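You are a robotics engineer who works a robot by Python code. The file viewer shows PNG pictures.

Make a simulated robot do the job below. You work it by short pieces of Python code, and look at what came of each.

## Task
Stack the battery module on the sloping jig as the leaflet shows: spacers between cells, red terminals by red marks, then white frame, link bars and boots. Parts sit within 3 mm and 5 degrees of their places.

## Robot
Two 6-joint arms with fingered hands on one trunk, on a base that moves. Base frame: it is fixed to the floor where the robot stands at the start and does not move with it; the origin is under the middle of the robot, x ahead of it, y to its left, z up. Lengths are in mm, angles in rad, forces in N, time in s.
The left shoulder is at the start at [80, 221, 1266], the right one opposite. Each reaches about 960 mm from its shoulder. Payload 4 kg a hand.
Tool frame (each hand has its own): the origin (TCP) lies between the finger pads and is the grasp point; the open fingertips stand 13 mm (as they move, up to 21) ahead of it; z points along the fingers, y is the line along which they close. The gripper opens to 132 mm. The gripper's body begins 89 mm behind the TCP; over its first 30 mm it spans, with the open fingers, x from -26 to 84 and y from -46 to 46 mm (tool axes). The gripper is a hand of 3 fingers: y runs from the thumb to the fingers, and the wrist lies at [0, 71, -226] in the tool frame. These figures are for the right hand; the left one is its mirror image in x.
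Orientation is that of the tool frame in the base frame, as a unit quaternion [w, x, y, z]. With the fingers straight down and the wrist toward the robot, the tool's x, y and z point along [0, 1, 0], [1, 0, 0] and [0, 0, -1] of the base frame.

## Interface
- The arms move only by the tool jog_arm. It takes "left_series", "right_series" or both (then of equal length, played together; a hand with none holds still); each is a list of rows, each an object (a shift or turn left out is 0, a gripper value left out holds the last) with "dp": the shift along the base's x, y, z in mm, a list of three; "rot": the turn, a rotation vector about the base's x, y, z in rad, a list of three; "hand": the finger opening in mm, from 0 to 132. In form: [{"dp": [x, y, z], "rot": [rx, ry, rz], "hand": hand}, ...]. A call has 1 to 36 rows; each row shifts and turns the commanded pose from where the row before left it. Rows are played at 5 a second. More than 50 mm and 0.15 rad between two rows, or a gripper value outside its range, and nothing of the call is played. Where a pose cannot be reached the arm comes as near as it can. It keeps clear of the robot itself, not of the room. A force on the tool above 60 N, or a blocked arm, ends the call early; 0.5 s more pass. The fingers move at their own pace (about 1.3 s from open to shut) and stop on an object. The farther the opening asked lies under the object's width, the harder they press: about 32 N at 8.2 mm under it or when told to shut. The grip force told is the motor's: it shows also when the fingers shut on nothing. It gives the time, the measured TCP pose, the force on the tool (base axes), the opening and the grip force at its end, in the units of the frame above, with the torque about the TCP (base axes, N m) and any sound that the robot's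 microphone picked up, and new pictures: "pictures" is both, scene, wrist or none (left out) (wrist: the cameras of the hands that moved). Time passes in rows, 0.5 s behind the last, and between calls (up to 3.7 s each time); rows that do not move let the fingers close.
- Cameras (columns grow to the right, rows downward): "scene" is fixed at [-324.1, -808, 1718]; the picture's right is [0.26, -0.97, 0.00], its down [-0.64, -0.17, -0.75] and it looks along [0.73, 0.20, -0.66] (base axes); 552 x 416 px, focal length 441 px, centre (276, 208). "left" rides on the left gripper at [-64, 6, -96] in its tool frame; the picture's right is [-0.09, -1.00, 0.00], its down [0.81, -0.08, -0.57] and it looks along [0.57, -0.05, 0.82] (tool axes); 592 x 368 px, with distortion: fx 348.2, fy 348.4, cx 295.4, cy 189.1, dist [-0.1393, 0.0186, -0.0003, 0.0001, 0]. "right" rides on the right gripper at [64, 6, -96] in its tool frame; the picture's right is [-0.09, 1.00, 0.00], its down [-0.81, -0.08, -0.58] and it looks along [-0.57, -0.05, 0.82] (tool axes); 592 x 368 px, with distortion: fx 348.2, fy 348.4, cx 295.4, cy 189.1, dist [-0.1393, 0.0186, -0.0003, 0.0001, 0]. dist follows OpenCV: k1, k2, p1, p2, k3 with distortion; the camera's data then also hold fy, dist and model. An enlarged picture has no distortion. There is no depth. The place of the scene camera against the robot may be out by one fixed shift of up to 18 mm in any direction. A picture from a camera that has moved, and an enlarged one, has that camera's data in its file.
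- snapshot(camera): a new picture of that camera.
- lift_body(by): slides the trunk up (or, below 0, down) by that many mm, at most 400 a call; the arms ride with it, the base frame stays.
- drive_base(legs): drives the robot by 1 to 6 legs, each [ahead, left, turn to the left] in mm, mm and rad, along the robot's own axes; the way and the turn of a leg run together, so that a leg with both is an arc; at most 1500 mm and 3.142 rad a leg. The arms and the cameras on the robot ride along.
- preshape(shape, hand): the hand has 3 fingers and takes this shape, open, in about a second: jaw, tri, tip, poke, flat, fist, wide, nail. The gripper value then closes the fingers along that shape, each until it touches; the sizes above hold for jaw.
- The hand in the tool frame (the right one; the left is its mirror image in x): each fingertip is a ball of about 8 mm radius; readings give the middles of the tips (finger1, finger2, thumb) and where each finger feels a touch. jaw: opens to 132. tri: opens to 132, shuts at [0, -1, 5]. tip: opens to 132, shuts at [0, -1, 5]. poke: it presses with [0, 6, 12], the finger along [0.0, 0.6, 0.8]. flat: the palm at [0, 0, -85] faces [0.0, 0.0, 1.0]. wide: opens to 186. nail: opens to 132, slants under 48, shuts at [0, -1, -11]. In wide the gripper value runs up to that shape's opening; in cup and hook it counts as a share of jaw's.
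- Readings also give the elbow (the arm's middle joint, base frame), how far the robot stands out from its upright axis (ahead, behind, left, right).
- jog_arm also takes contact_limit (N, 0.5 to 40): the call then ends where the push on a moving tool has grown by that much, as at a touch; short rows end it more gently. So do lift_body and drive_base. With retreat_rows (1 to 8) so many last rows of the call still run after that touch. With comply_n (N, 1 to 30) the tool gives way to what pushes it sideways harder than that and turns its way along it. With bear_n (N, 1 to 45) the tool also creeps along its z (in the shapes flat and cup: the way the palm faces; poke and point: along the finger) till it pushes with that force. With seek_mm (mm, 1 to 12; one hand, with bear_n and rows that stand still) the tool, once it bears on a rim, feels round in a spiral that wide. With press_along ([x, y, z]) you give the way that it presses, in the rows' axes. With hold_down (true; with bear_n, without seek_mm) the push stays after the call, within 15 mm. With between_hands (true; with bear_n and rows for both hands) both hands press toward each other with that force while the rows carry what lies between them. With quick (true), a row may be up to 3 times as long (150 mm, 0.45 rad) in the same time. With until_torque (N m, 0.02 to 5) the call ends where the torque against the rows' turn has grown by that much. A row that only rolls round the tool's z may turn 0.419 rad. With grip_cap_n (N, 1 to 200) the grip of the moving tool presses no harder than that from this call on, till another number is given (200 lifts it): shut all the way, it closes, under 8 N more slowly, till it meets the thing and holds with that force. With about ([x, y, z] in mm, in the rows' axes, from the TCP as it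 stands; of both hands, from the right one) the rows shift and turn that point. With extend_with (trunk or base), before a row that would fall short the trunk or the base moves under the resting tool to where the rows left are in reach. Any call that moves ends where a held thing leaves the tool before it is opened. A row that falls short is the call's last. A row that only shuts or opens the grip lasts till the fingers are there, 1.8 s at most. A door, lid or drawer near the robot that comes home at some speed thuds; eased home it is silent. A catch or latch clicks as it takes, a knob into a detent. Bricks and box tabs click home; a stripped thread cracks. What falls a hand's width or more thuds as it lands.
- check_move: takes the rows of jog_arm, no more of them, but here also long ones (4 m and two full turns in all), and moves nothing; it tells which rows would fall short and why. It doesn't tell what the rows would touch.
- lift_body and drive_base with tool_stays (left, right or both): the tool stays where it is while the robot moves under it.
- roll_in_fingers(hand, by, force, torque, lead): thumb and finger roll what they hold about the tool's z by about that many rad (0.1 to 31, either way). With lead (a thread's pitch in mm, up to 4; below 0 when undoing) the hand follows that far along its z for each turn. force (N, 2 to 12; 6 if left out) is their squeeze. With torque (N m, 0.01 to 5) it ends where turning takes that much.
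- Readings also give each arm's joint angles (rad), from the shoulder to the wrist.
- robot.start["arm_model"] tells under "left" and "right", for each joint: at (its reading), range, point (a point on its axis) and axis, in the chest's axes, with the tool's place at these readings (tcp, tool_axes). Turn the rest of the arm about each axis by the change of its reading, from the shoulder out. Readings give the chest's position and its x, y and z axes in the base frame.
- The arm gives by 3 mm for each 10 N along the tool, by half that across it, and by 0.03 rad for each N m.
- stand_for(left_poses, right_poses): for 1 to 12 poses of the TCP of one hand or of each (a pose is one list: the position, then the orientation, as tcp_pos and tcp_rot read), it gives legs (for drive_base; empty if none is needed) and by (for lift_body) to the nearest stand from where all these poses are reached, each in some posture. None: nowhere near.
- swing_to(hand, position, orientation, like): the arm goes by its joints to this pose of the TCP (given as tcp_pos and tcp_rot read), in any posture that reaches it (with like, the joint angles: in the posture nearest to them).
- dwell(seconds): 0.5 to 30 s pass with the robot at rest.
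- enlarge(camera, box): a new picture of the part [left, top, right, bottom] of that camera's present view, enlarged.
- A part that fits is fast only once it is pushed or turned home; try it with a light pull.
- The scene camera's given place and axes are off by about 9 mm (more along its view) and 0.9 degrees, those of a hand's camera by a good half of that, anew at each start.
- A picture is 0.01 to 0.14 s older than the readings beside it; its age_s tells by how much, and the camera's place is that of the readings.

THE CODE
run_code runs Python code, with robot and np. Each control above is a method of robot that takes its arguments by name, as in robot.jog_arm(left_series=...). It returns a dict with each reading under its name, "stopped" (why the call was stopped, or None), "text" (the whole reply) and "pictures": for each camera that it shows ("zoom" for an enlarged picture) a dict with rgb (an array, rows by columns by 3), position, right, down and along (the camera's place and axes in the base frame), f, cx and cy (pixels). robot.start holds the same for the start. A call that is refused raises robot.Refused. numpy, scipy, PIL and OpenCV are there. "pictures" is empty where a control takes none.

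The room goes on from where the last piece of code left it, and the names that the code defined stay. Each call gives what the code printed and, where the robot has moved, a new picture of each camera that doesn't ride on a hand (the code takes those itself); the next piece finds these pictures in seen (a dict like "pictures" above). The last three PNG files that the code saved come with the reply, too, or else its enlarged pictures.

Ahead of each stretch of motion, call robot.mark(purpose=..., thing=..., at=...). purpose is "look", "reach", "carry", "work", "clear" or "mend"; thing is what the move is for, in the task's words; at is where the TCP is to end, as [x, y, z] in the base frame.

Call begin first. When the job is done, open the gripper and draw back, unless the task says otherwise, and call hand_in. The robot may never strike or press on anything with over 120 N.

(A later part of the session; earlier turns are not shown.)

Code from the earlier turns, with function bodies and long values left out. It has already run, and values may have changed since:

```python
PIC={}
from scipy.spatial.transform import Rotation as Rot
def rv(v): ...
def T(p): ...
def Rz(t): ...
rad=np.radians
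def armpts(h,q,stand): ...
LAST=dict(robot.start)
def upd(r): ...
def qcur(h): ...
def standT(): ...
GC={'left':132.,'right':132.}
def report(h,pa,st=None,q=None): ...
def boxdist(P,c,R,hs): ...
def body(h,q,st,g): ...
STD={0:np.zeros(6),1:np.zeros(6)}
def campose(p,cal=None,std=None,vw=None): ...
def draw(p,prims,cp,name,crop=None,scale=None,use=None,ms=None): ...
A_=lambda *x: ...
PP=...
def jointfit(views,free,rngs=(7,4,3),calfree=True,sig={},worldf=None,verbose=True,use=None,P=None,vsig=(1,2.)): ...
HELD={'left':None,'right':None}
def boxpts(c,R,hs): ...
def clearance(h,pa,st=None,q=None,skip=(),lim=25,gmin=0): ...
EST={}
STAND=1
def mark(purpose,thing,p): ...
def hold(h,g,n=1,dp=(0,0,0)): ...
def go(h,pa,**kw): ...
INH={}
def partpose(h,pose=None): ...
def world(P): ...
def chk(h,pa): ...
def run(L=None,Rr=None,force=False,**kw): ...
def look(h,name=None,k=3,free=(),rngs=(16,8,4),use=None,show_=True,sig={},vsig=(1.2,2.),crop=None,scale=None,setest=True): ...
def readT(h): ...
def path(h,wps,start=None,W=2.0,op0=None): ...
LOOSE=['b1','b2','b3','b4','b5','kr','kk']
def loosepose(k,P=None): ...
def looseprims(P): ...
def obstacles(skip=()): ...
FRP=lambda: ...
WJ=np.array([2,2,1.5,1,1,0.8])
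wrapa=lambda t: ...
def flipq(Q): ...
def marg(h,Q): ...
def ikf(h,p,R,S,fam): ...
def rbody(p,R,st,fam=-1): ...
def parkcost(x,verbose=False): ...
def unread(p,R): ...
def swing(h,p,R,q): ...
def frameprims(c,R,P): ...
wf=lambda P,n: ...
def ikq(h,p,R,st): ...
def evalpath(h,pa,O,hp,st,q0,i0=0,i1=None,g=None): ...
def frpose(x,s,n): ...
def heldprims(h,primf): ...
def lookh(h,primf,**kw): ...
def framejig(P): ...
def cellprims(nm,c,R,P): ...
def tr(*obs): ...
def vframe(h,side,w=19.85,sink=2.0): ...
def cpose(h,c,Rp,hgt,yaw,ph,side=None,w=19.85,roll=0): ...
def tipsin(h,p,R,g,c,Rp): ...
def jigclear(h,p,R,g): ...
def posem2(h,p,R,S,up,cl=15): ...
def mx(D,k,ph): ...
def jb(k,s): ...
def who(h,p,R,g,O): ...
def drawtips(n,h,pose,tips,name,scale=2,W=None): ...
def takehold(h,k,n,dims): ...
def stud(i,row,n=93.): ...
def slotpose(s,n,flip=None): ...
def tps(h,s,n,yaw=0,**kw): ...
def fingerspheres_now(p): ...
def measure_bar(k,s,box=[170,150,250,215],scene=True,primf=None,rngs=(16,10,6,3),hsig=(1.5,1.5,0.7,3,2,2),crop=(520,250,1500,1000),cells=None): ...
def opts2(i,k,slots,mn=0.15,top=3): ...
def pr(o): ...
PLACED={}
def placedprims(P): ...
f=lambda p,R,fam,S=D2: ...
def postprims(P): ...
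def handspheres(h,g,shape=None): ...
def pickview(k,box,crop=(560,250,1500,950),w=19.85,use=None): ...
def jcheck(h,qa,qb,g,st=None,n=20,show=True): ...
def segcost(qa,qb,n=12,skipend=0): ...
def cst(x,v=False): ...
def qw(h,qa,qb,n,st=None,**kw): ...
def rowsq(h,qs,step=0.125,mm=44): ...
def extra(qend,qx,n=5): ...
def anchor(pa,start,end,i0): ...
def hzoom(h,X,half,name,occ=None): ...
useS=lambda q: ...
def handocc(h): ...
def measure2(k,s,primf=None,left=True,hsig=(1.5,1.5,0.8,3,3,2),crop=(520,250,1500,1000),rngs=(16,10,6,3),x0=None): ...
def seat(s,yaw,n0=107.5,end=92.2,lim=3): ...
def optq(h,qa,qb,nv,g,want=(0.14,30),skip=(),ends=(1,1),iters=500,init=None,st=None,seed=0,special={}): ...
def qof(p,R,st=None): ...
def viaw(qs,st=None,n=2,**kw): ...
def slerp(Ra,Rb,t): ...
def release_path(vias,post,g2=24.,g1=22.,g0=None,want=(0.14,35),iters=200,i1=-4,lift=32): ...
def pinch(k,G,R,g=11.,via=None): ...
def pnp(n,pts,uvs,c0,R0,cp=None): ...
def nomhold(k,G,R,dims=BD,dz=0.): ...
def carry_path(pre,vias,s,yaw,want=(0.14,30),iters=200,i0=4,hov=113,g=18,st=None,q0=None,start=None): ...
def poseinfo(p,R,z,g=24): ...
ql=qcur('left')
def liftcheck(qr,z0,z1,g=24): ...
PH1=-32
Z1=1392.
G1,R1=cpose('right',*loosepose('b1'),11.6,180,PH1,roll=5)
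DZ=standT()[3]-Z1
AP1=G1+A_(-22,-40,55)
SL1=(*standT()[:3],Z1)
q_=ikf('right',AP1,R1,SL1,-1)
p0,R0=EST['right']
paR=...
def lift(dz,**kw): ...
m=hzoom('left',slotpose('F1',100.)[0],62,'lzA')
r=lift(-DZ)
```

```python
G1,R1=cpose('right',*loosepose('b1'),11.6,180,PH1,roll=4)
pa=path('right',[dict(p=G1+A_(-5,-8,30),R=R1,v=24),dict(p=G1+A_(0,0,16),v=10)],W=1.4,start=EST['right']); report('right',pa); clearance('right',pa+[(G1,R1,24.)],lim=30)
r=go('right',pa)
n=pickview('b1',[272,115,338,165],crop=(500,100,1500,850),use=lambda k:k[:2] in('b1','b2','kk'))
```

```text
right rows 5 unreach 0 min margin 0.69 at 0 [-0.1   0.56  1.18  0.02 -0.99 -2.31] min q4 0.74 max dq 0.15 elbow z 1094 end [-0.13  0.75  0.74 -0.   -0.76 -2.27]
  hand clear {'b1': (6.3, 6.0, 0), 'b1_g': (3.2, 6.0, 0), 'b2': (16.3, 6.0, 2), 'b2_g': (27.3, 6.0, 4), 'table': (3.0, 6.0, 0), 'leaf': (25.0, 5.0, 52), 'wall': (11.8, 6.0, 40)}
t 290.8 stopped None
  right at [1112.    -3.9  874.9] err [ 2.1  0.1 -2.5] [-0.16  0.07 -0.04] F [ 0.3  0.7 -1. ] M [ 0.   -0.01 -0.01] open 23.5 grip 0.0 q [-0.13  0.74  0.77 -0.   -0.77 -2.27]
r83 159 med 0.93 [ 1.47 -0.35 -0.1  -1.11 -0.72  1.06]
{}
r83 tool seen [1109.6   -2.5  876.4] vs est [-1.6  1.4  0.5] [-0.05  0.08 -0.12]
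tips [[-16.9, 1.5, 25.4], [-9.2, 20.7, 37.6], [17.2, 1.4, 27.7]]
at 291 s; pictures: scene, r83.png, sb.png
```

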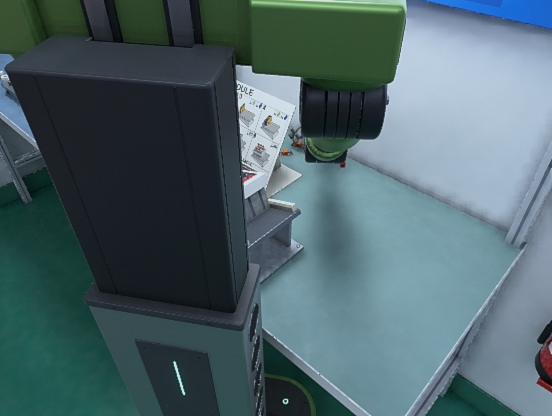

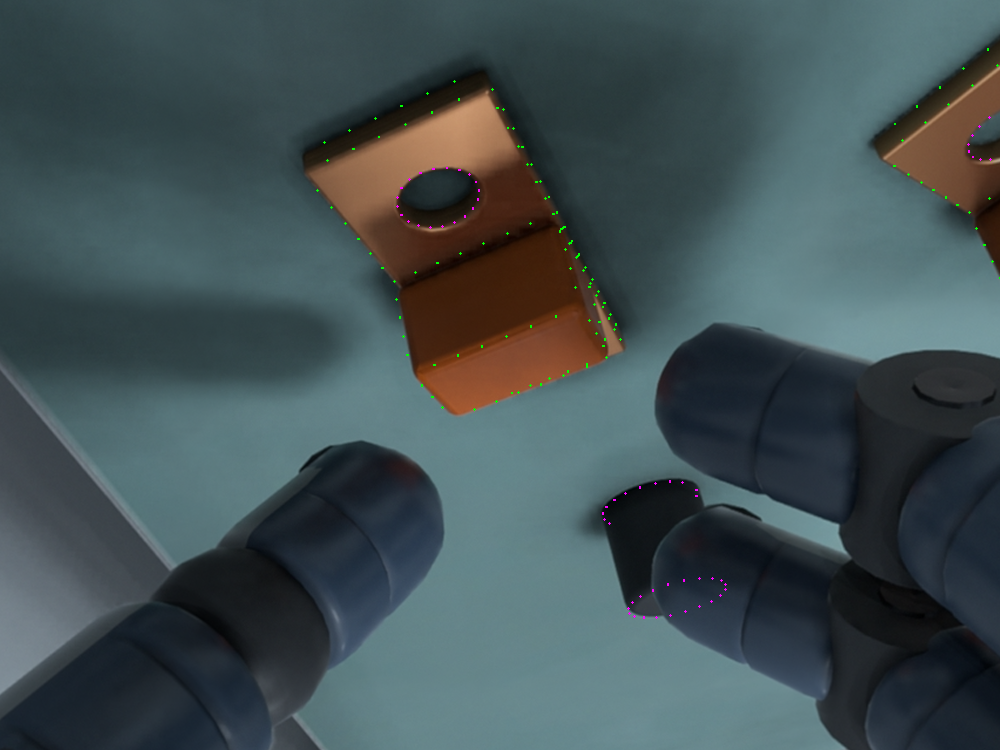

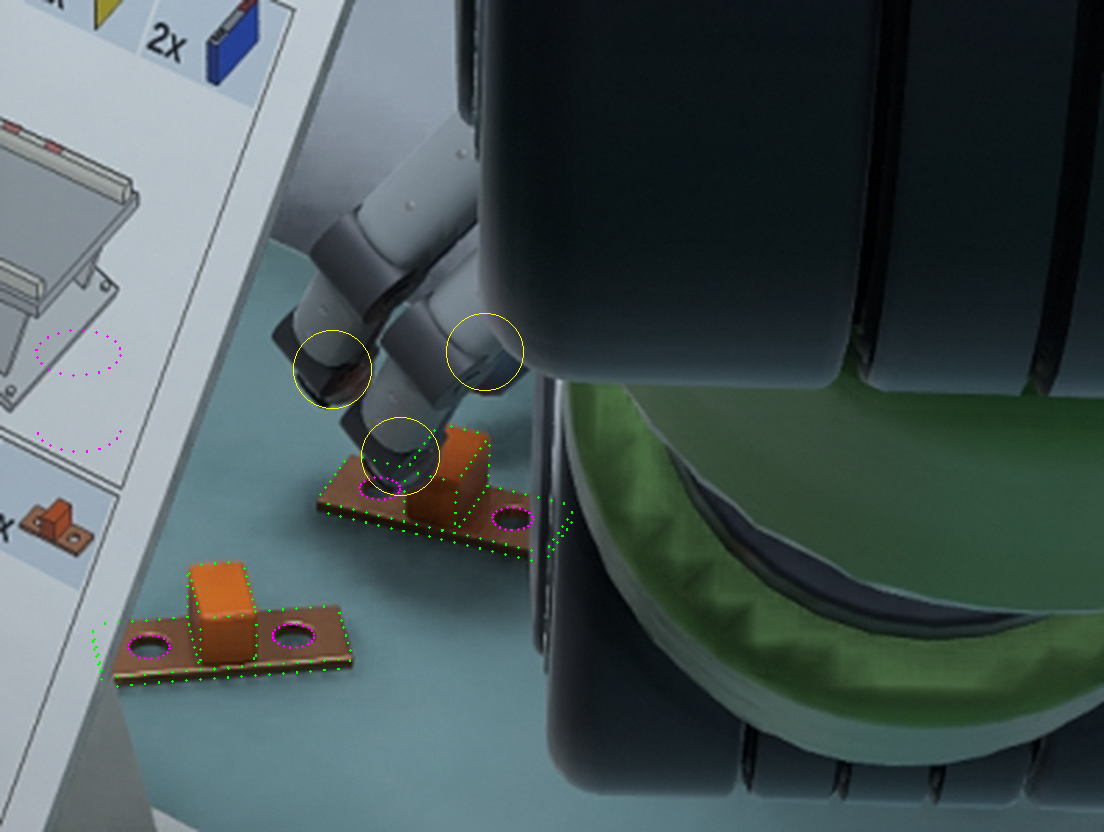

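```python
r=pinch('b1',G1,R1,g=11.)
n=look('right',use=lambda k:k[:2] in('b2','kk'),rngs=(12,6,3),crop=(500,100,1500,850),scale=1,setest=False,vsig=(2,2))
```

```text
t 292.0 stopped None
  right at [1110.3   -5.3  860.9] err [ 0.4 -1.4 -0.5] [-0.16  0.07 -0.04] F [ 0.1 -0.  -0.2] M [-0.01  0.03 -0.01] open 23.5 grip 0.2 q [-0.13  0.75  0.71  0.   -0.72 -2.28]
t 293.2 stopped None
  right at [1110.2   -5.5  860.6] err [ 0.3 -1.5 -0.8] [-0.16  0.07 -0.04] F [0.  0.1 0.1] M [ 0.02 -0.04  0.01] open 14.4 grip 14.6 q [-0.13  0.75  0.71  0.   -0.72 -2.28]
  > left_mean force: [0.29, 0.01, 0.07]
  > right_mean force: [0.06, 0.12, 0.03]
  > right_touch: [[9.2, 13.4, 5.4], -, [1.7, -5.5, 3.1]]
[[11.8, 17.9, 6.3], [-11.7, 3.3, 1.2], [-0.3, -11.2, 1.8]]
r84 66 med 0.58 [ 1.22 -0.8   0.54 -0.12 -0.69  1.03]
{}
r84 tool seen [1109.3   -4.5  861.8] vs est [-0.7 -0.5  0.4] [-0.05  0.16 -0.14]
at 293 s; pictures: scene, r84.png
```

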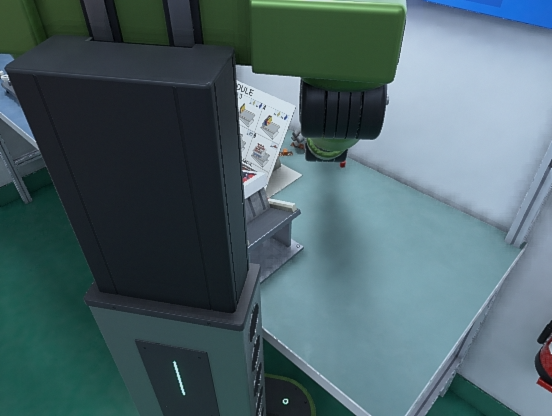

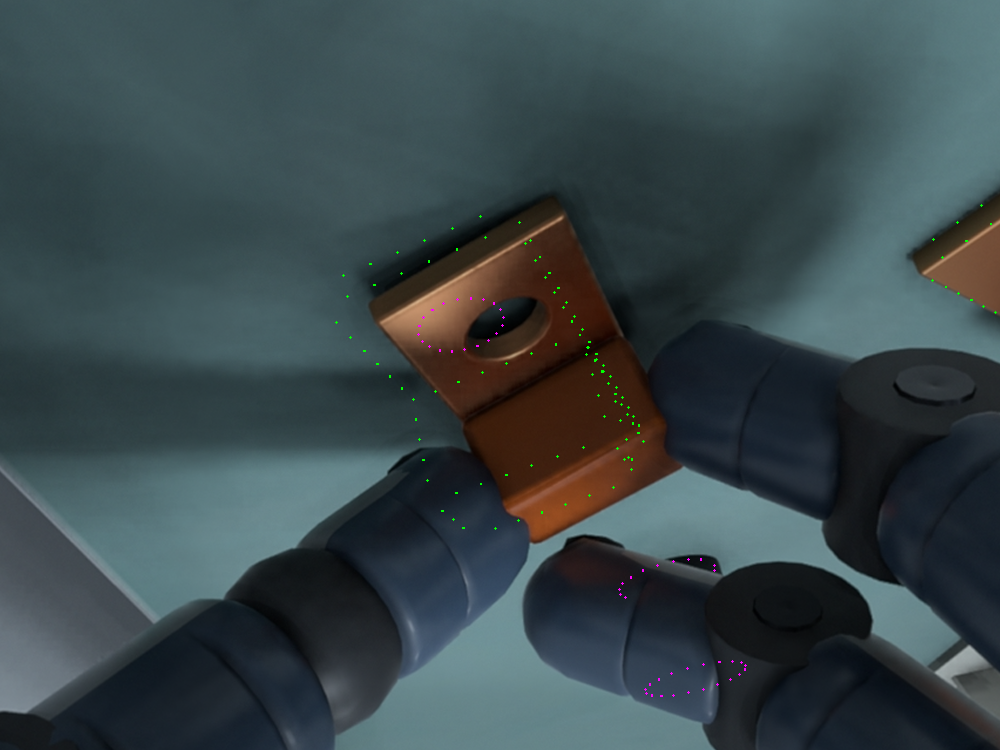

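```python
INH3=INH['right']
def samehold(k,dph=0.):
    c,R,d=INH3; C,M,_=vframe('right',1); Rr_=rv(M[:,1]*rad(-dph)); INH['right']=(C+Rr_@(c-C),Rr_@R,d); HELD['right']=(INH['right'][0]+INH['right'][1]@A_(0,0,d[2]/2),INH['right'][1],d/2)
    cc,RR=partpose('right'); c0,R0_=loosepose(k); print('hold vs table',((cc-c0)@R0_).round(1),np.degrees(Rot.from_matrix(R0_.T@RR).as_rotvec()).round(1)); LOOSE.remove(k)
samehold('b1',PH1+31)
p0,R0=EST['right']; UP=G1+A_(-28,-48,60)
pa=path('right',[dict(p=p0+A_(-1,-1,10),v=9),dict(p=p0+A_(-7,-12,32),v=22),dict(p=UP,v=28)],W=1.5,start=EST['right']); report('right',pa); clearance('right',pa,lim=25,gmin=18)
liftcheck(qof(UP,R0),standT()[3],1576.5,18)
mark('carry','link bar',tps('right','F2',93,0)['p']); r=go('right',pa); assert r['right_gripper_force']>2
r=lift(1576.5-standT()[3]); print(r['right_gripper_force'],r['right_fingertips'])
p0,R0=EST['right']; Re=tps('right','F2',113,0)['R']
paR=carry_path([],[dict(p=A_(990,-180,1130),R=slerp(R0,Re,0.3)),dict(p=A_(800,-180,1105),R=slerp(R0,Re,0.75))],'F2',0,i0=0,want=(0.14,32))
```

```text
hold vs table [-0.9  2.   0.1] [ 0.8 -7.4  0.1]
right rows 6 unreach 0 min margin 0.63 at 0 [-0.13  0.77  0.67 -0.   -0.7  -2.27] min q4 0.67 max dq 0.16 elbow z 1090 end [-0.1   0.55  1.23  0.03 -1.05 -2.31]
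  hand clear {'b2': (17.7, 0.0, 2), 'table': (2.6, 0.0, 0), 'wall': (11.8, 0.0, 45)}
  part clear {'table': (-1.6, 0.0)}
lift clear [((40, 1390), ('r', 'wall')), ((40, 1576), ('r', 'screen')), ((42, 1390), ('r', 'leaf')), ((46, 1390), ('r', 'railf')), ((52, 1390), ('r', 'b2_g')), ((52, 1390), ('r', 'deck'))]
t 295.0 stopped None
  right at [1081.2  -53.   920.2] err [-0.8 -1.  -1.2] [-0.18  0.11 -0.19] F [0.1 0.5 0. ] M [ 0.03 -0.03  0.03] open 12.4 grip 6.7 q [-0.09  0.53  1.26  0.03 -1.05 -2.31]
  > right_touch: [[8.9, 12.7, 4.9], -, [3.2, -8.1, 4.0]]
t 297.9 None [ 414.94 -370.46    0.56 1576.6 ]
left [ 733.6  229.2 1225.9] vs [ 1.2  1.9 -0.8] F [ 0.   0.4 -0.9]
right [1083.5  -53.9 1104.9] vs [ 2.  -1.3 -1.5] F [-1.  -0.4 -0.3]
4.6 [[11.9, 16.4, 5.3], [-12.4, 11.0, 3.7], [-0.1, -15.2, 4.2]]
opt (np.float64(0.15177901728667953), np.float64(32.02115409108227)) [[-12.  -1.  29.   2.   1.   3.]
 [ 10.  10.  -3.  -1.  -1.  -1.]]
right rows 17 unreach 0 min margin 0.15 at 14 [-0.84  0.07  1.86 -0.59 -1.86 -1.52] min q4 1.23 max dq 0.17 elbow z 1201 end [-0.87  0.06  1.81 -0.58 -1.83 -1.46]
  hand clear {'fr_s1': (18.2, 17.0, 30)}
  part clear {'c5_sr': (19.0, 17.0), 'c4_sk': (12.3, 17.0), 'c1_sr': (12.4, 17.0), 'c6_sk': (19.0, 17.0), 'b3': (19.1, 17.0)}
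every row is in reach 141
[1082.  -53. 1106.] [1075.  -62. 1109.] [1055.  -87. 1120.] [1030. -117. 1132.] [1005. -148. 1145.] [ 978. -172. 1152.] [ 943. -179. 1147.] [ 904. -176. 1134.] [ 865. -174. 1121.] [ 827. -170. 1108.] [ 797. -162. 1096.] [ 774. -149. 1087.] [ 752. -135. 1077.] [ 730. -122. 1068.] [ 710. -109. 1058.] [ 699. -105. 1048.] [ 697. -107. 1039.] [ 697. -109. 1036.]
at 298 s; pictures: scene
```

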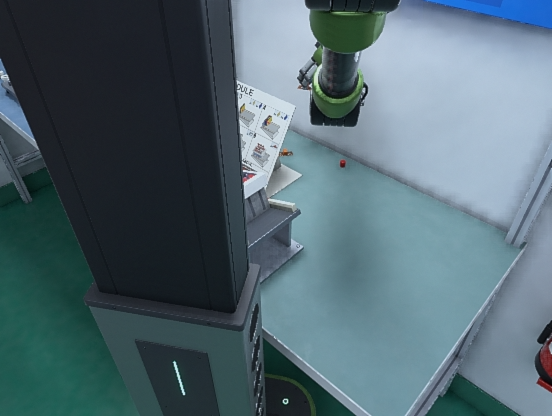

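```python
r=run(L=hold('left',115),Rr=paR); print(r['right_fingertips'])
n=measure2('b1','F2',rngs=(24,14,8,5,3),hsig=(1.5,1.5,1.2,4,3,3),crop=(450,100,1500,900))
```

```text
t 302.8 stopped None
  left at [ 733.2  228.2 1226.8] err [ 0.2 -0.   0.5] [-0.04 -0.04  0.03] F [0.4 0.2 0.2] M [0.02 0.03 0.  ] open 116.4 grip 0.0 q [ 0.58  0.56  1.36  1.35 -1.77  2.51]
  right at [ 697.5 -110.4 1036. ] err [ 0.  -1.8  0.5] [-0.3  -0.06 -0.01] F [ 0.1 -0.6 -0.3] M [-0.01 -0.    0.01] open 12.5 grip 6.3 q [-0.87  0.05  1.82 -0.59 -1.83 -1.46]
  > right_touch: [[9.9, 11.3, 4.6], -, [3.5, -8.2, 3.9]]
[[12.1, 16.2, 6.3], [-11.9, 10.2, 3.2], [0.9, -15.1, 4.4]]
r85 189 med 1.04 [-0.82 -1.64 -0.08 -2.74  1.75 -3.47]
{}
r85 tool seen [ 697.8 -110.8 1037. ] vs est [ 0.4 -1.2  1.2] [-0.03 -0.27  0.24]
lz86 385 med 0.49 [ 0.31  0.29  2.86  0.39 -1.41 -0.07]
{}
fit [(93, 0.88), (102, 0.28)] [ 0.02 -0.12 -0.79 -0.74  2.96  0.78]
OFF slot: x -0.11 s 2.99 height 19.77 rot [-0.78  2.63  0.91]
at 303 s; pictures: scene, r85.png, lz86.png
```

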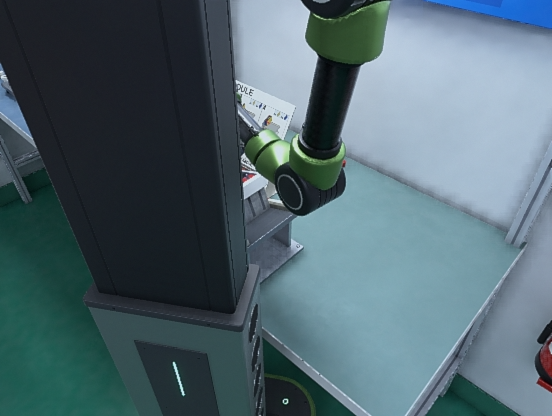

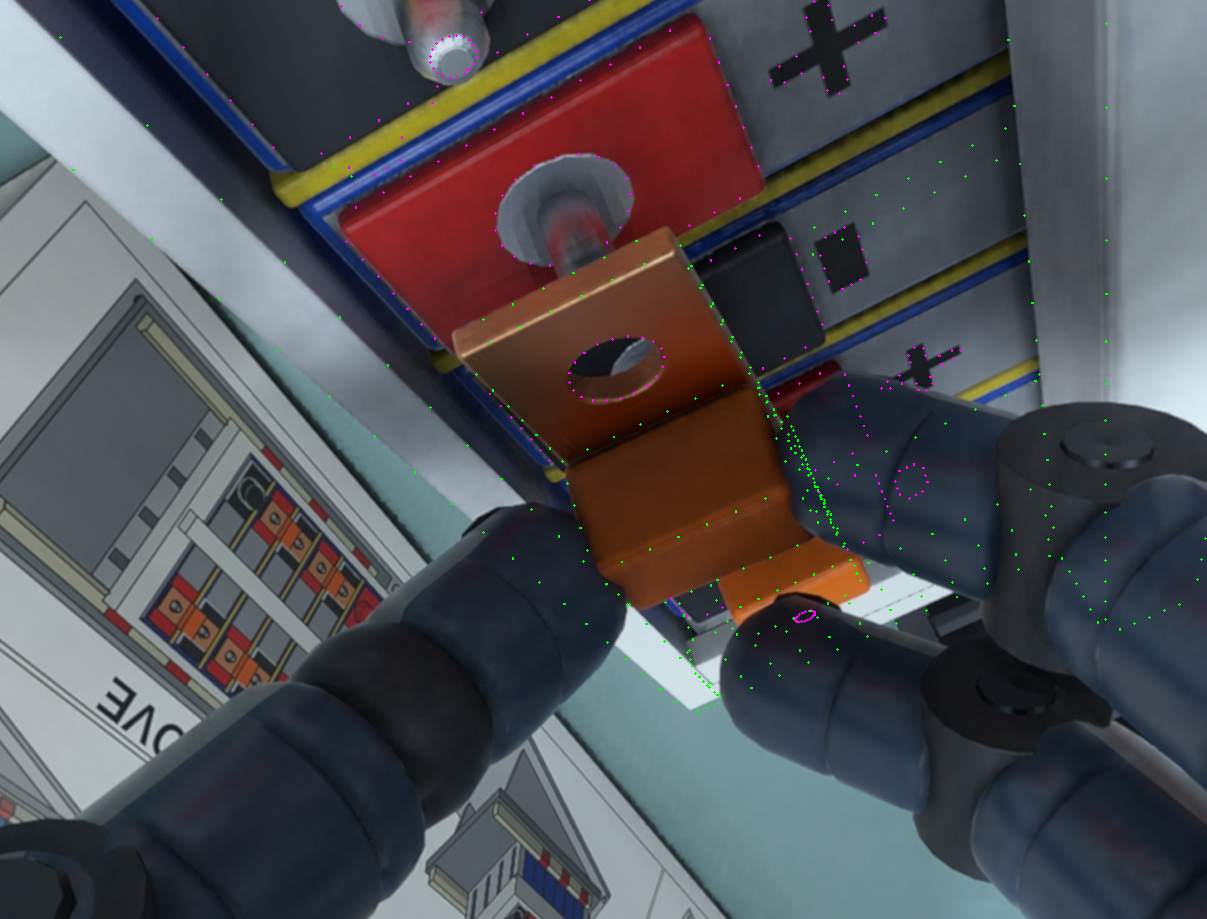

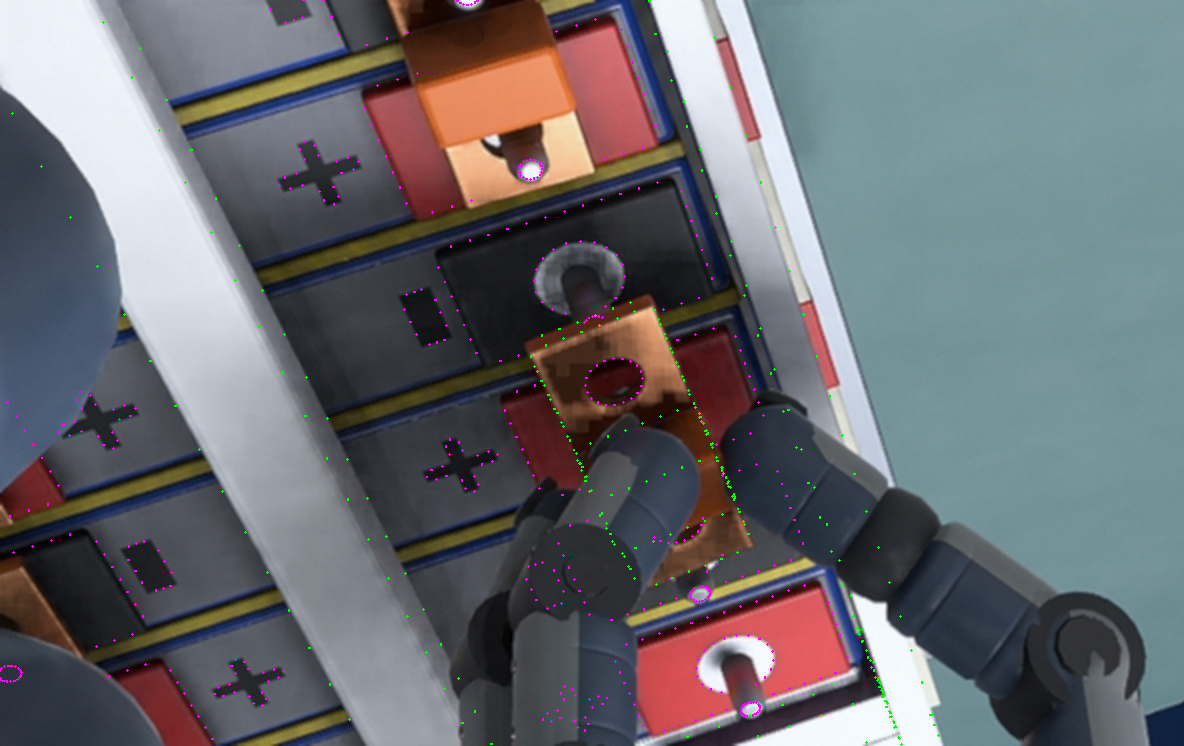

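```python
r=seat('F2',0); n=measure2('b1','F2',crop=(450,100,1500,900))
```

```text
right rows 8 unreach 0 min margin 0.18 at 0 [-0.87  0.05  1.82 -0.59 -1.83 -1.47] min q4 1.79 max dq 0.02 elbow z 1202 end [-0.89  0.02  1.79 -0.63 -1.77 -1.41]
t 305.0 stopped None
  right at [ 697.2 -115.1 1017.5] err [0.2 0.5 0.5] [-0.12  0.41 -0.25] F [-1.1 -0.8  1.5] M [-0.01  0.02 -0.02] open 12.0 grip 2.7 q [-0.9   0.02  1.79 -0.62 -1.77 -1.4 ]
  > right_touch: [[8.9, 10.8, 5.9], -, [3.4, -9.3, 4.2]]
[[12.1, 16.2, 6.3], [-11.2, 12.3, 4.0], [0.9, -15.1, 4.4]]
r87 122 med 0.83 [-0.64 -1.82 -0.33  1.3   1.7   2.11]
{}
r87 tool seen [ 696.8 -114.1 1017.4] vs est [-0.4  1.2  0.1] [ 0.1   0.55 -0.23]
lz88 377 med 0.63 [ 0.41  0.48  3.16  0.62 -1.32 -0.25]
{}
fit [(79, 0.48), (97, 0.33)] [-0.01 -0.64  0.25 -0.78  0.58  0.53]
OFF slot: x -0.57 s -0.55 height 0.39 rot [-0.67  1.17  0.52]
at 305 s; pictures: scene, r87.png, lz88.png
```

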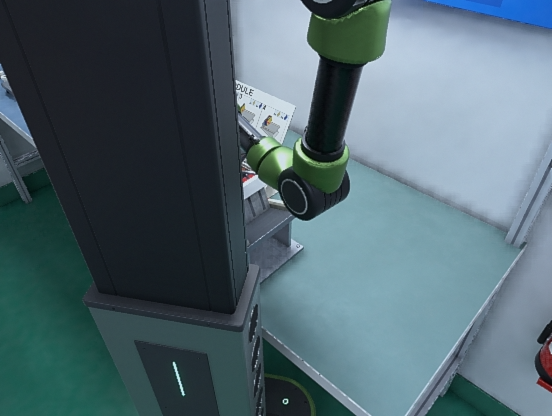

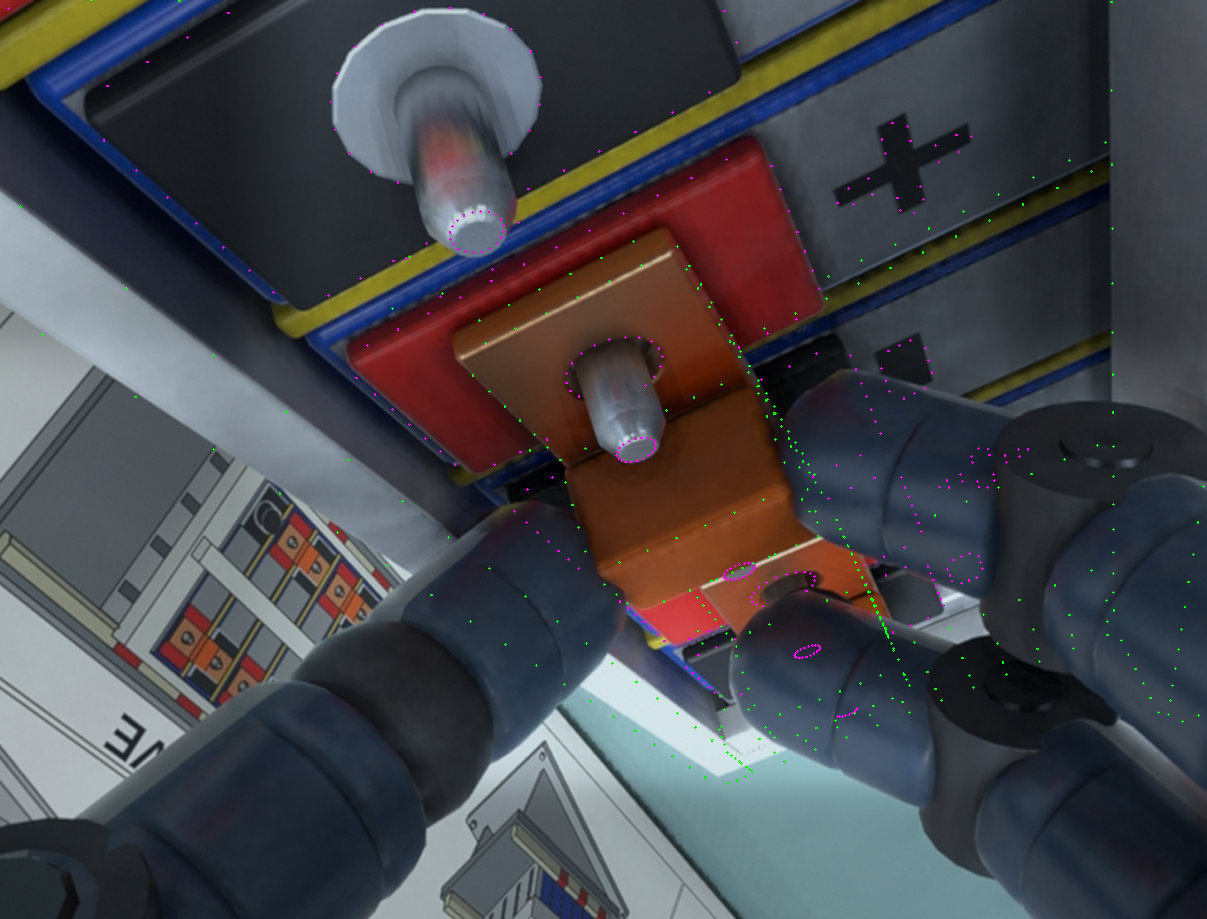

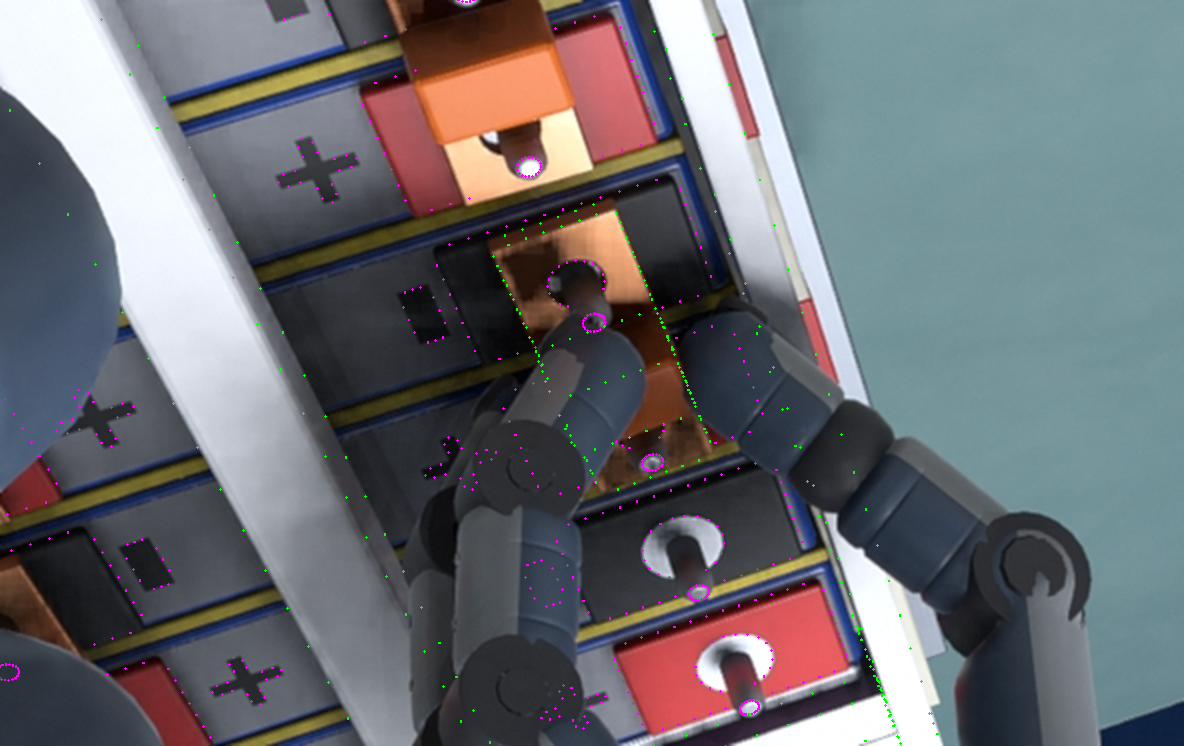

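```python
INH3=INH['right']; HELD['right']=None; PLACED['b1']='F2'
jointfit(['r82','r83','r84','r53','Z1'],['b2_a','b2_b','b2_yaw','kk_a','kk_b','k_r','k_h'],rngs=(6,4,3),calfree=False,worldf=lambda P,n:{k:v for k,v in looseprims(P).items() if not(n=='Z1' and k[:2]=='kk')},use=lambda k:k[:2] in('b2','kk','kr'),vsig=(1.5,2),sig={'b2_a':1,'b2_b':1})
PH2=-34; Z2=1322.; G2_,R2_=cpose('right',*loosepose('b2'),11.4,180,PH2); DZ=standT()[3]-Z2; SL2=(*standT()[:3],Z2)
print(poseinfo(G2_,R2_,Z2))
for d in((12,-25,45),(15,-15,40),(10,-10,35)):
    q_=ikf('right',G2_+A_(*d),R2_,SL2,-1); print(d,q_); liftcheck(q_[0][0],standT()[3],Z2)
```

```text
r82 109 med 0.38 [-0.25 -0.19  0.49  0.01 -0.18 -0.25]
r83 85 med 0.40 [ 1.3  -0.26 -0.16 -1.96  0.67 -0.98]
r84 66 med 0.50 [ 1.07 -0.67  0.56  0.28  0.21  0.19]
r53 160 med 0.57 [ 0.08  0.54 -1.02 -0.59  0.2   1.79]
Z1 96 med 0.65 
{'b2_a': 1039.18, 'b2_b': -6.69, 'b2_yaw': 50.74, 'kk_a': 1080.97, 'kk_b': 72.21, 'k_r': 9.08, 'k_h': 19.09}
([-0.13, 0.78, 0.85, 0.42, -1.08, -2.89], 0.11, {'leaf': (31, 52), 'strut': (26, 20), 'wall': (41, 47), 'deck': (56, 48), 'railf': (49, 48)}, 56)
(12, -25, 45) (array([[-0.09,  0.76,  1.02,  0.42, -1.23, -2.87]]), array([0.14]))
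lift clear [((-32, 1576), ('r', 'screen')), ((29, 1322), ('r', 'wall')), ((37, 1322), ('r', 'b2_g')), ((38, 1322), ('r', 'strut')), ((45, 1322), ('r', 'b2')), ((47, 1322), ('r', 'leaf'))]
(15, -15, 40) (array([[-0.09,  0.79,  0.95,  0.42, -1.19, -2.87]]), array([0.13]))
lift clear [((-32, 1576), ('r', 'screen')), ((26, 1322), ('r', 'wall')), ((32, 1322), ('r', 'b2_g')), ((41, 1322), ('r', 'b2')), ((41, 1322), ('r', 'leaf')), ((41, 1322), ('r', 'strut'))]
(10, -10, 35) (array([[-0.11,  0.78,  0.94,  0.41, -1.18, -2.87]]), array([0.13]))
lift clear [((-25, 1576), ('r', 'screen')), ((25, 1322), ('r', 'b2_g')), ((31, 1322), ('r', 'wall')), ((36, 1322), ('r', 'b2')), ((36, 1322), ('r', 'leaf')), ((36, 1322), ('r', 'strut'))]
at 305 s; pictures: none, as the robot has not moved
```

```python
def liftmin(q,z0,z1,g=24):
    O=obstacles(); ks=('leaf','strut','wall','screen','deck','railf','fr_h','fr_s1','fr_e-1','foot'); m=(999,)
    for z in np.linspace(z0,z1,8):
        c,r=body('right',q,(*standT()[:3],z),g)
        for k in ks: m=min(m,(round(float((boxdist(c,*O[k])-r).min())),k,int(z)))
    return m
out=[]
for da in(-45,-30,-15,0):
  for db in(-50,-80,-110):
    for dz in(30,50):
      for yw in(0,-15,-30):
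        R=Rz(rad(yw))@R2_; q_,m=ikf('right',G2_+A_(da,db,dz),R,SL2,-1); out.append((liftmin(q_[0],standT()[3],Z2),da,db,dz,yw,m.round(2)))
out.sort(key=lambda x:-x[0][0])
for o in out[:12]: print(o)
```

```text
((13, 'deck', 1322), -15, -110, 30, -15, array([0.38]))
((13, 'screen', 1576), 0, -110, 30, -15, array([0.36]))
((12, 'screen', 1576), -30, -110, 30, 0, array([0.13]))
((12, 'leaf', 1467), -30, -110, 30, -30, array([0.67]))
((12, 'deck', 1322), -15, -110, 30, -30, array([0.66]))
((12, 'deck', 1322), -15, -110, 50, -15, array([0.39]))
((11, 'deck', 1322), -30, -110, 30, -15, array([0.39]))
((11, 'leaf', 1467), -30, -110, 50, -30, array([0.62]))
((11, 'deck', 1322), 0, -110, 30, -30, array([0.64]))
((10, 'deck', 1322), -30, -110, 50, -15, array([0.41]))
((10, 'deck', 1322), -15, -110, 50, -30, array([0.63]))
((10, 'deck', 1322), 0, -110, 50, -30, array([0.65]))
at 305 s; pictures: none, as the robot has not moved
```

```python
OK_=('leaf','strut','wall','screen','deck','railf','fr_h','fr_s1','fr_e-1','foot','table')
def clq(q,z,O,g=24):
    c,r=body('right',q,(*standT()[:3],z),g); return min((round(float((boxdist(c,*O[k])-r).min()),1),k,int(z)) for k in OK_)
def findP(qh,z1,need=42,need2=24,seed=0,iters=450,x0=None):
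    O=obstacles(); z0=standT()[3]
    def cost(q,v=False):
        a=min(clq(q,z,O) for z in np.linspace(z0,z1,6)); b=min(clq(q+(qh-q)*t,z1,O) for t in(0.2,0.4,0.6,0.8))
        m=marg('right',q)[0]; P,p,R=armpts('right',q,(*standT()[:3],z1)); ph=armpts('right',qh,(*standT()[:3],z1))[1]
        if v: print('P',q.round(2),p.round(),a,b,'margin %.2f'%m)
        return 0.1*max(0,need-a[0])+0.1*max(0,need2-b[0])+20*max(0,0.15-m)+np.linalg.norm(p-ph)/150+0.5*np.linalg.norm((q-qh)*WJ)
    x=qh+np.array([0.25,-0.25,0.35,0,-0.1,0.3]) if x0 is None else x0; fx=cost(x); rng=np.random.default_rng(seed); s=0.12
    for it in range(iters):
        y=x+s*rng.normal(size=6)*(rng.random(6)<0.6); fy=cost(y)
        if fy<fx: x,fx=y,fy; s=min(0.25,s*1.3)
        else: s=max(0.02,s*0.97)
    cost(x,True); return x
qh=ikf('right',G2_+A_(0,0,24),R2_,SL2,-1)[0][0]; print(qh)
qP=findP(qh,Z2,need2=20); qP2=findP(qh,Z2,need2=20,seed=1,x0=qh+np.array([0.4,-0.35,0.3,-0.3,0.2,0.5]))
```

```text
[-0.13  0.78  0.92  0.41 -1.15 -2.86]
P [ 0.12  0.32  1.49  0.84 -0.95 -2.67] [1042.  -97.  923.] (42.5, 'table', 1322) (20.1, 'deck', 1322) margin 0.33
P [-0.19  0.83  1.61  0.54 -1.21 -2.54] [ 986.   69. 1225.] (42.1, 'screen', 1474) (20.5, 'leaf', 1322) margin 0.46
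at 305 s; pictures: none, as the robot has not moved
```

```python
qP=findP(qh,Z2,need=45,need2=27,seed=3,x0=qP+np.array([0,0.08,-0.05,0,0,0]),iters=300)
P_,pP,RP=armpts('right',qP,standT()); p0,R0=EST['right']
paR=release_path([dict(p=A_(800,-190,1130),R=slerp(R0,RP,0.35)),dict(p=A_(950,-180,1190),R=slerp(R0,RP,0.75))],[dict(p=pP,R=RP,v=32)],i1=None,want=(0.15,34))
liftcheck(qP,standT()[3],Z2); print(jcheck('right',qP,qh,24,st=SL2,n=8))
```

```text
P [ 0.16  0.41  1.37  0.87 -1.15 -2.38] [1041.  -99.  939.] (43.0, 'deck', 1322) (28.2, 'table', 1322) margin 0.62
opt (np.float64(0.19824584690277725), np.float64(41.45735996922809)) [[ 11.  31.  -9.  -1.   1.   0.]
 [ -7.  28. -17.   2.   1.   1.]]
right rows 17 unreach 0 min margin 0.20 at 5 [-0.86  0.04  1.85 -0.61 -1.81 -1.47] min q4 1.37 max dq 0.18 elbow z 1199 end [ 0.16  0.41  1.37  0.87 -1.16 -2.38]
  hand clear {}
every row is in reach 141
[ 697. -114. 1017.] [ 697. -114. 1018.] [ 697. -114. 1018.] [ 697. -113. 1020.] [ 697. -110. 1029.] [ 704. -108. 1048.] [ 729. -119. 1068.] [ 761. -135. 1089.] [ 793. -150. 1109.] [ 826. -157. 1126.] [ 858. -156. 1140.] [ 891. -154. 1153.] [ 923. -152. 1165.] [ 954. -145. 1175.] [ 981. -131. 1181.] [1008. -116. 1186.] [1032. -104. 1191.] [1041.  -99. 1193.]
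lift clear [((43, 1322), ('r', 'deck')), ((43, 1322), ('r', 'wall')), ((44, 1576), ('r', 'screen')), ((46, 1322), ('r', 'table')), ((49, 1483), ('r', 'leaf')), ((51, 1322), ('r', 'kr'))]
0 [1041.  -99.  939.] deck 43 leaf 114 margin 0.62
2 [1042.  -70.  917.] deck 33 leaf 122 margin 0.50
4 [1042.  -45.  900.] deck 30 leaf 109 margin 0.38
6 [1041.  -23.  889.] b2_g 17 leaf 70 margin 0.26
8 [1039.   -4.  885.] b2_g 14 leaf 26 margin 0.14
(13, 'b2_g', 7)
at 305 s; pictures: scene
```

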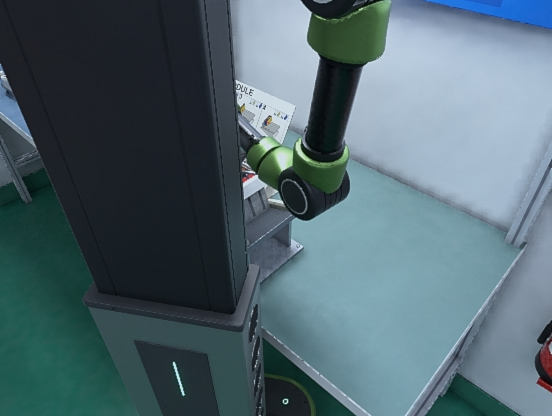

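```python
mark('reach','link bar',G2_); r=go('right',paR); assert r['stopped'] is None
m=hzoom('left',slotpose('F2',100.)[0],62,'lzA'); jointfit([m],[],rngs=(12,6,3),calfree=False,use=useS,vsig=(1.5,2)); draw(PIC[m],world(PP),campose(PIC[m]),m,scale=1.3,use=lambda q:q[:2] in PLACED)
r=lift(Z2+1-standT()[3])
n=look('right',use=lambda k:k[:2] in('b2','kk'),rngs=(24,12,6,3),vsig=(2,2))
```

```text
t 309.6 stopped None
  right at [1041.   -98.4 1191.8] err [-0.1  0.4 -0.9] [-0.3  -0.19 -0.49] F [ 0.6 -0.3 -0.8] M [ 0.   -0.02  0.  ] open 25.4 grip 0.0 q [ 0.16  0.39  1.41  0.86 -1.15 -2.37]
lzA 473 med 0.65 [-0.22 -1.03  2.48 -0.13 -1.34  0.35]
{}
t 313.1 None [ 414.03 -371.95    0.56 1324.1 ]
left [732.8 227.  974.1] vs [-0.3 -1.2  1.1] F [-0.6  0.5 -0.4]
right [1041.1  -99.1  937.3] vs [ 0.  -0.6 -1.2] F [0.8 1.1 0.5]
r89 116 med 0.90 [ 0.12 -0.51  1.88 -1.29  0.28 -0.4 ]
{}
r89 tool seen [1040.2  -97.3  940.4] vs est [-0.8  1.6  2.5] [-0.18 -0.19 -0.43]
at 313 s; pictures: scene, lzA.png, r89.png
```

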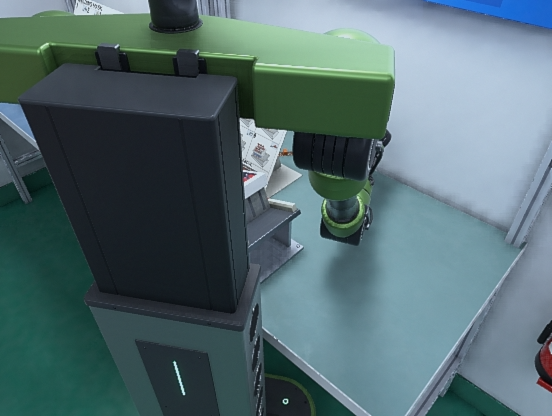

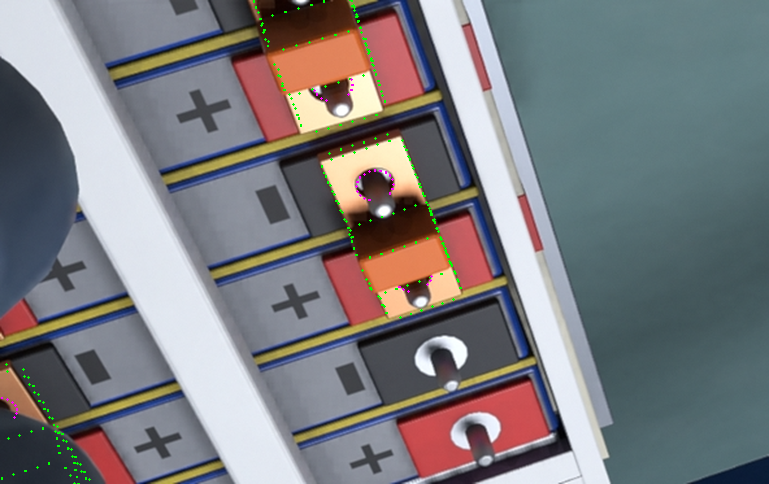

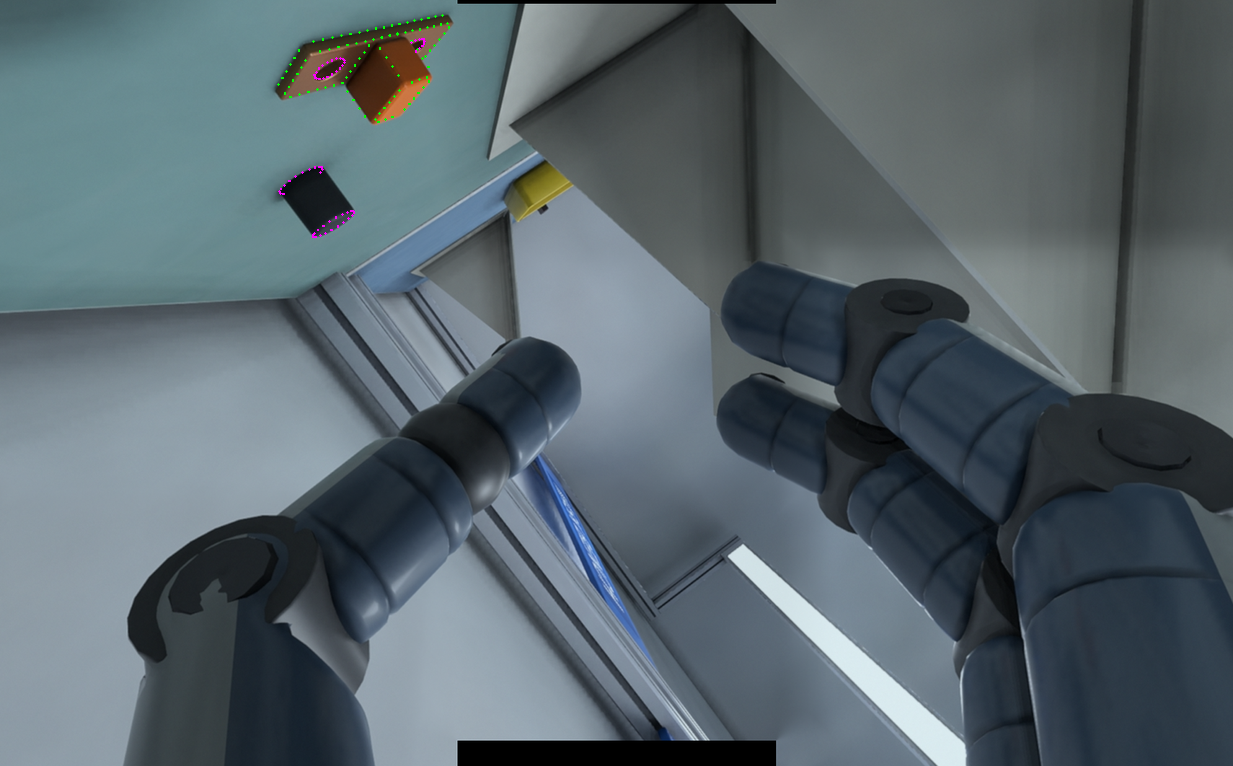

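```python
qc=qcur('right'); qh=qof(G2_+A_(1,-4,32),R2_); W_=qw('right',qc,qh,4,v=26,w=0.11)
for i,w in enumerate(W_[:-1]): w['p']=w['p']+A_(0,0,[6,10,8][i])
pa=path('right',W_+[dict(p=G2_+A_(0,0,17),R=R2_,v=10)],W=1.4,start=EST['right']); report('right',pa); clearance('right',pa+[(G2_,R2_,24.)],lim=36); print(chk('right',pa))
r=go('right',pa)
n=pickview('b2',[262,118,328,168],crop=(500,100,1500,850),use=lambda k:k[:2] in('b2','kk'))
```

```text
right rows 12 unreach 0 min margin 0.14 at 12 [-0.13  0.77  0.91  0.41 -1.13 -2.86] min q4 0.91 max dq 0.06 elbow z 994 end [-0.13  0.77  0.91  0.41 -1.13 -2.86]
  hand clear {'deck': (30.1, 5.0, 48), 'railf': (34.1, 6.0, 48), 'b2': (5.8, 13.0, 30), 'b2_g': (3.3, 13.0, 0), 'table': (2.0, 13.0, 30), 'leaf': (27.8, 12.0, 52), 'wall': (32.1, 5.5, 47), 'strut': (26.3, 12.0, 20), 'foot': (28.1, 13.0, 15)}
every row is in reach
t 316.0 stopped None
  right at [1038.5   -4.6  873.9] err [ 0.  -0.8 -4.3] [-0.32  0.33  0.09] F [-0.4 -0.   0.1] M [-0.03 -0.01  0.04] open 25.4 grip 0.0 q [-0.13  0.76  0.93  0.41 -1.14 -2.86]
r90 83 med 0.72 [ 1.95  0.1  -0.09 -0.82  0.31 -0.06]
{}
r90 tool seen [1037.5   -4.3  877.3] vs est [-1.1 -0.   1.7] [-0.06  0.2   0.15]
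tips [[-18.1, 0.5, 27.6], [-9.7, 19.3, 39.9], [16.1, 0.5, 27.4]]
at 316 s; pictures: scene, r90.png, sb.png
```

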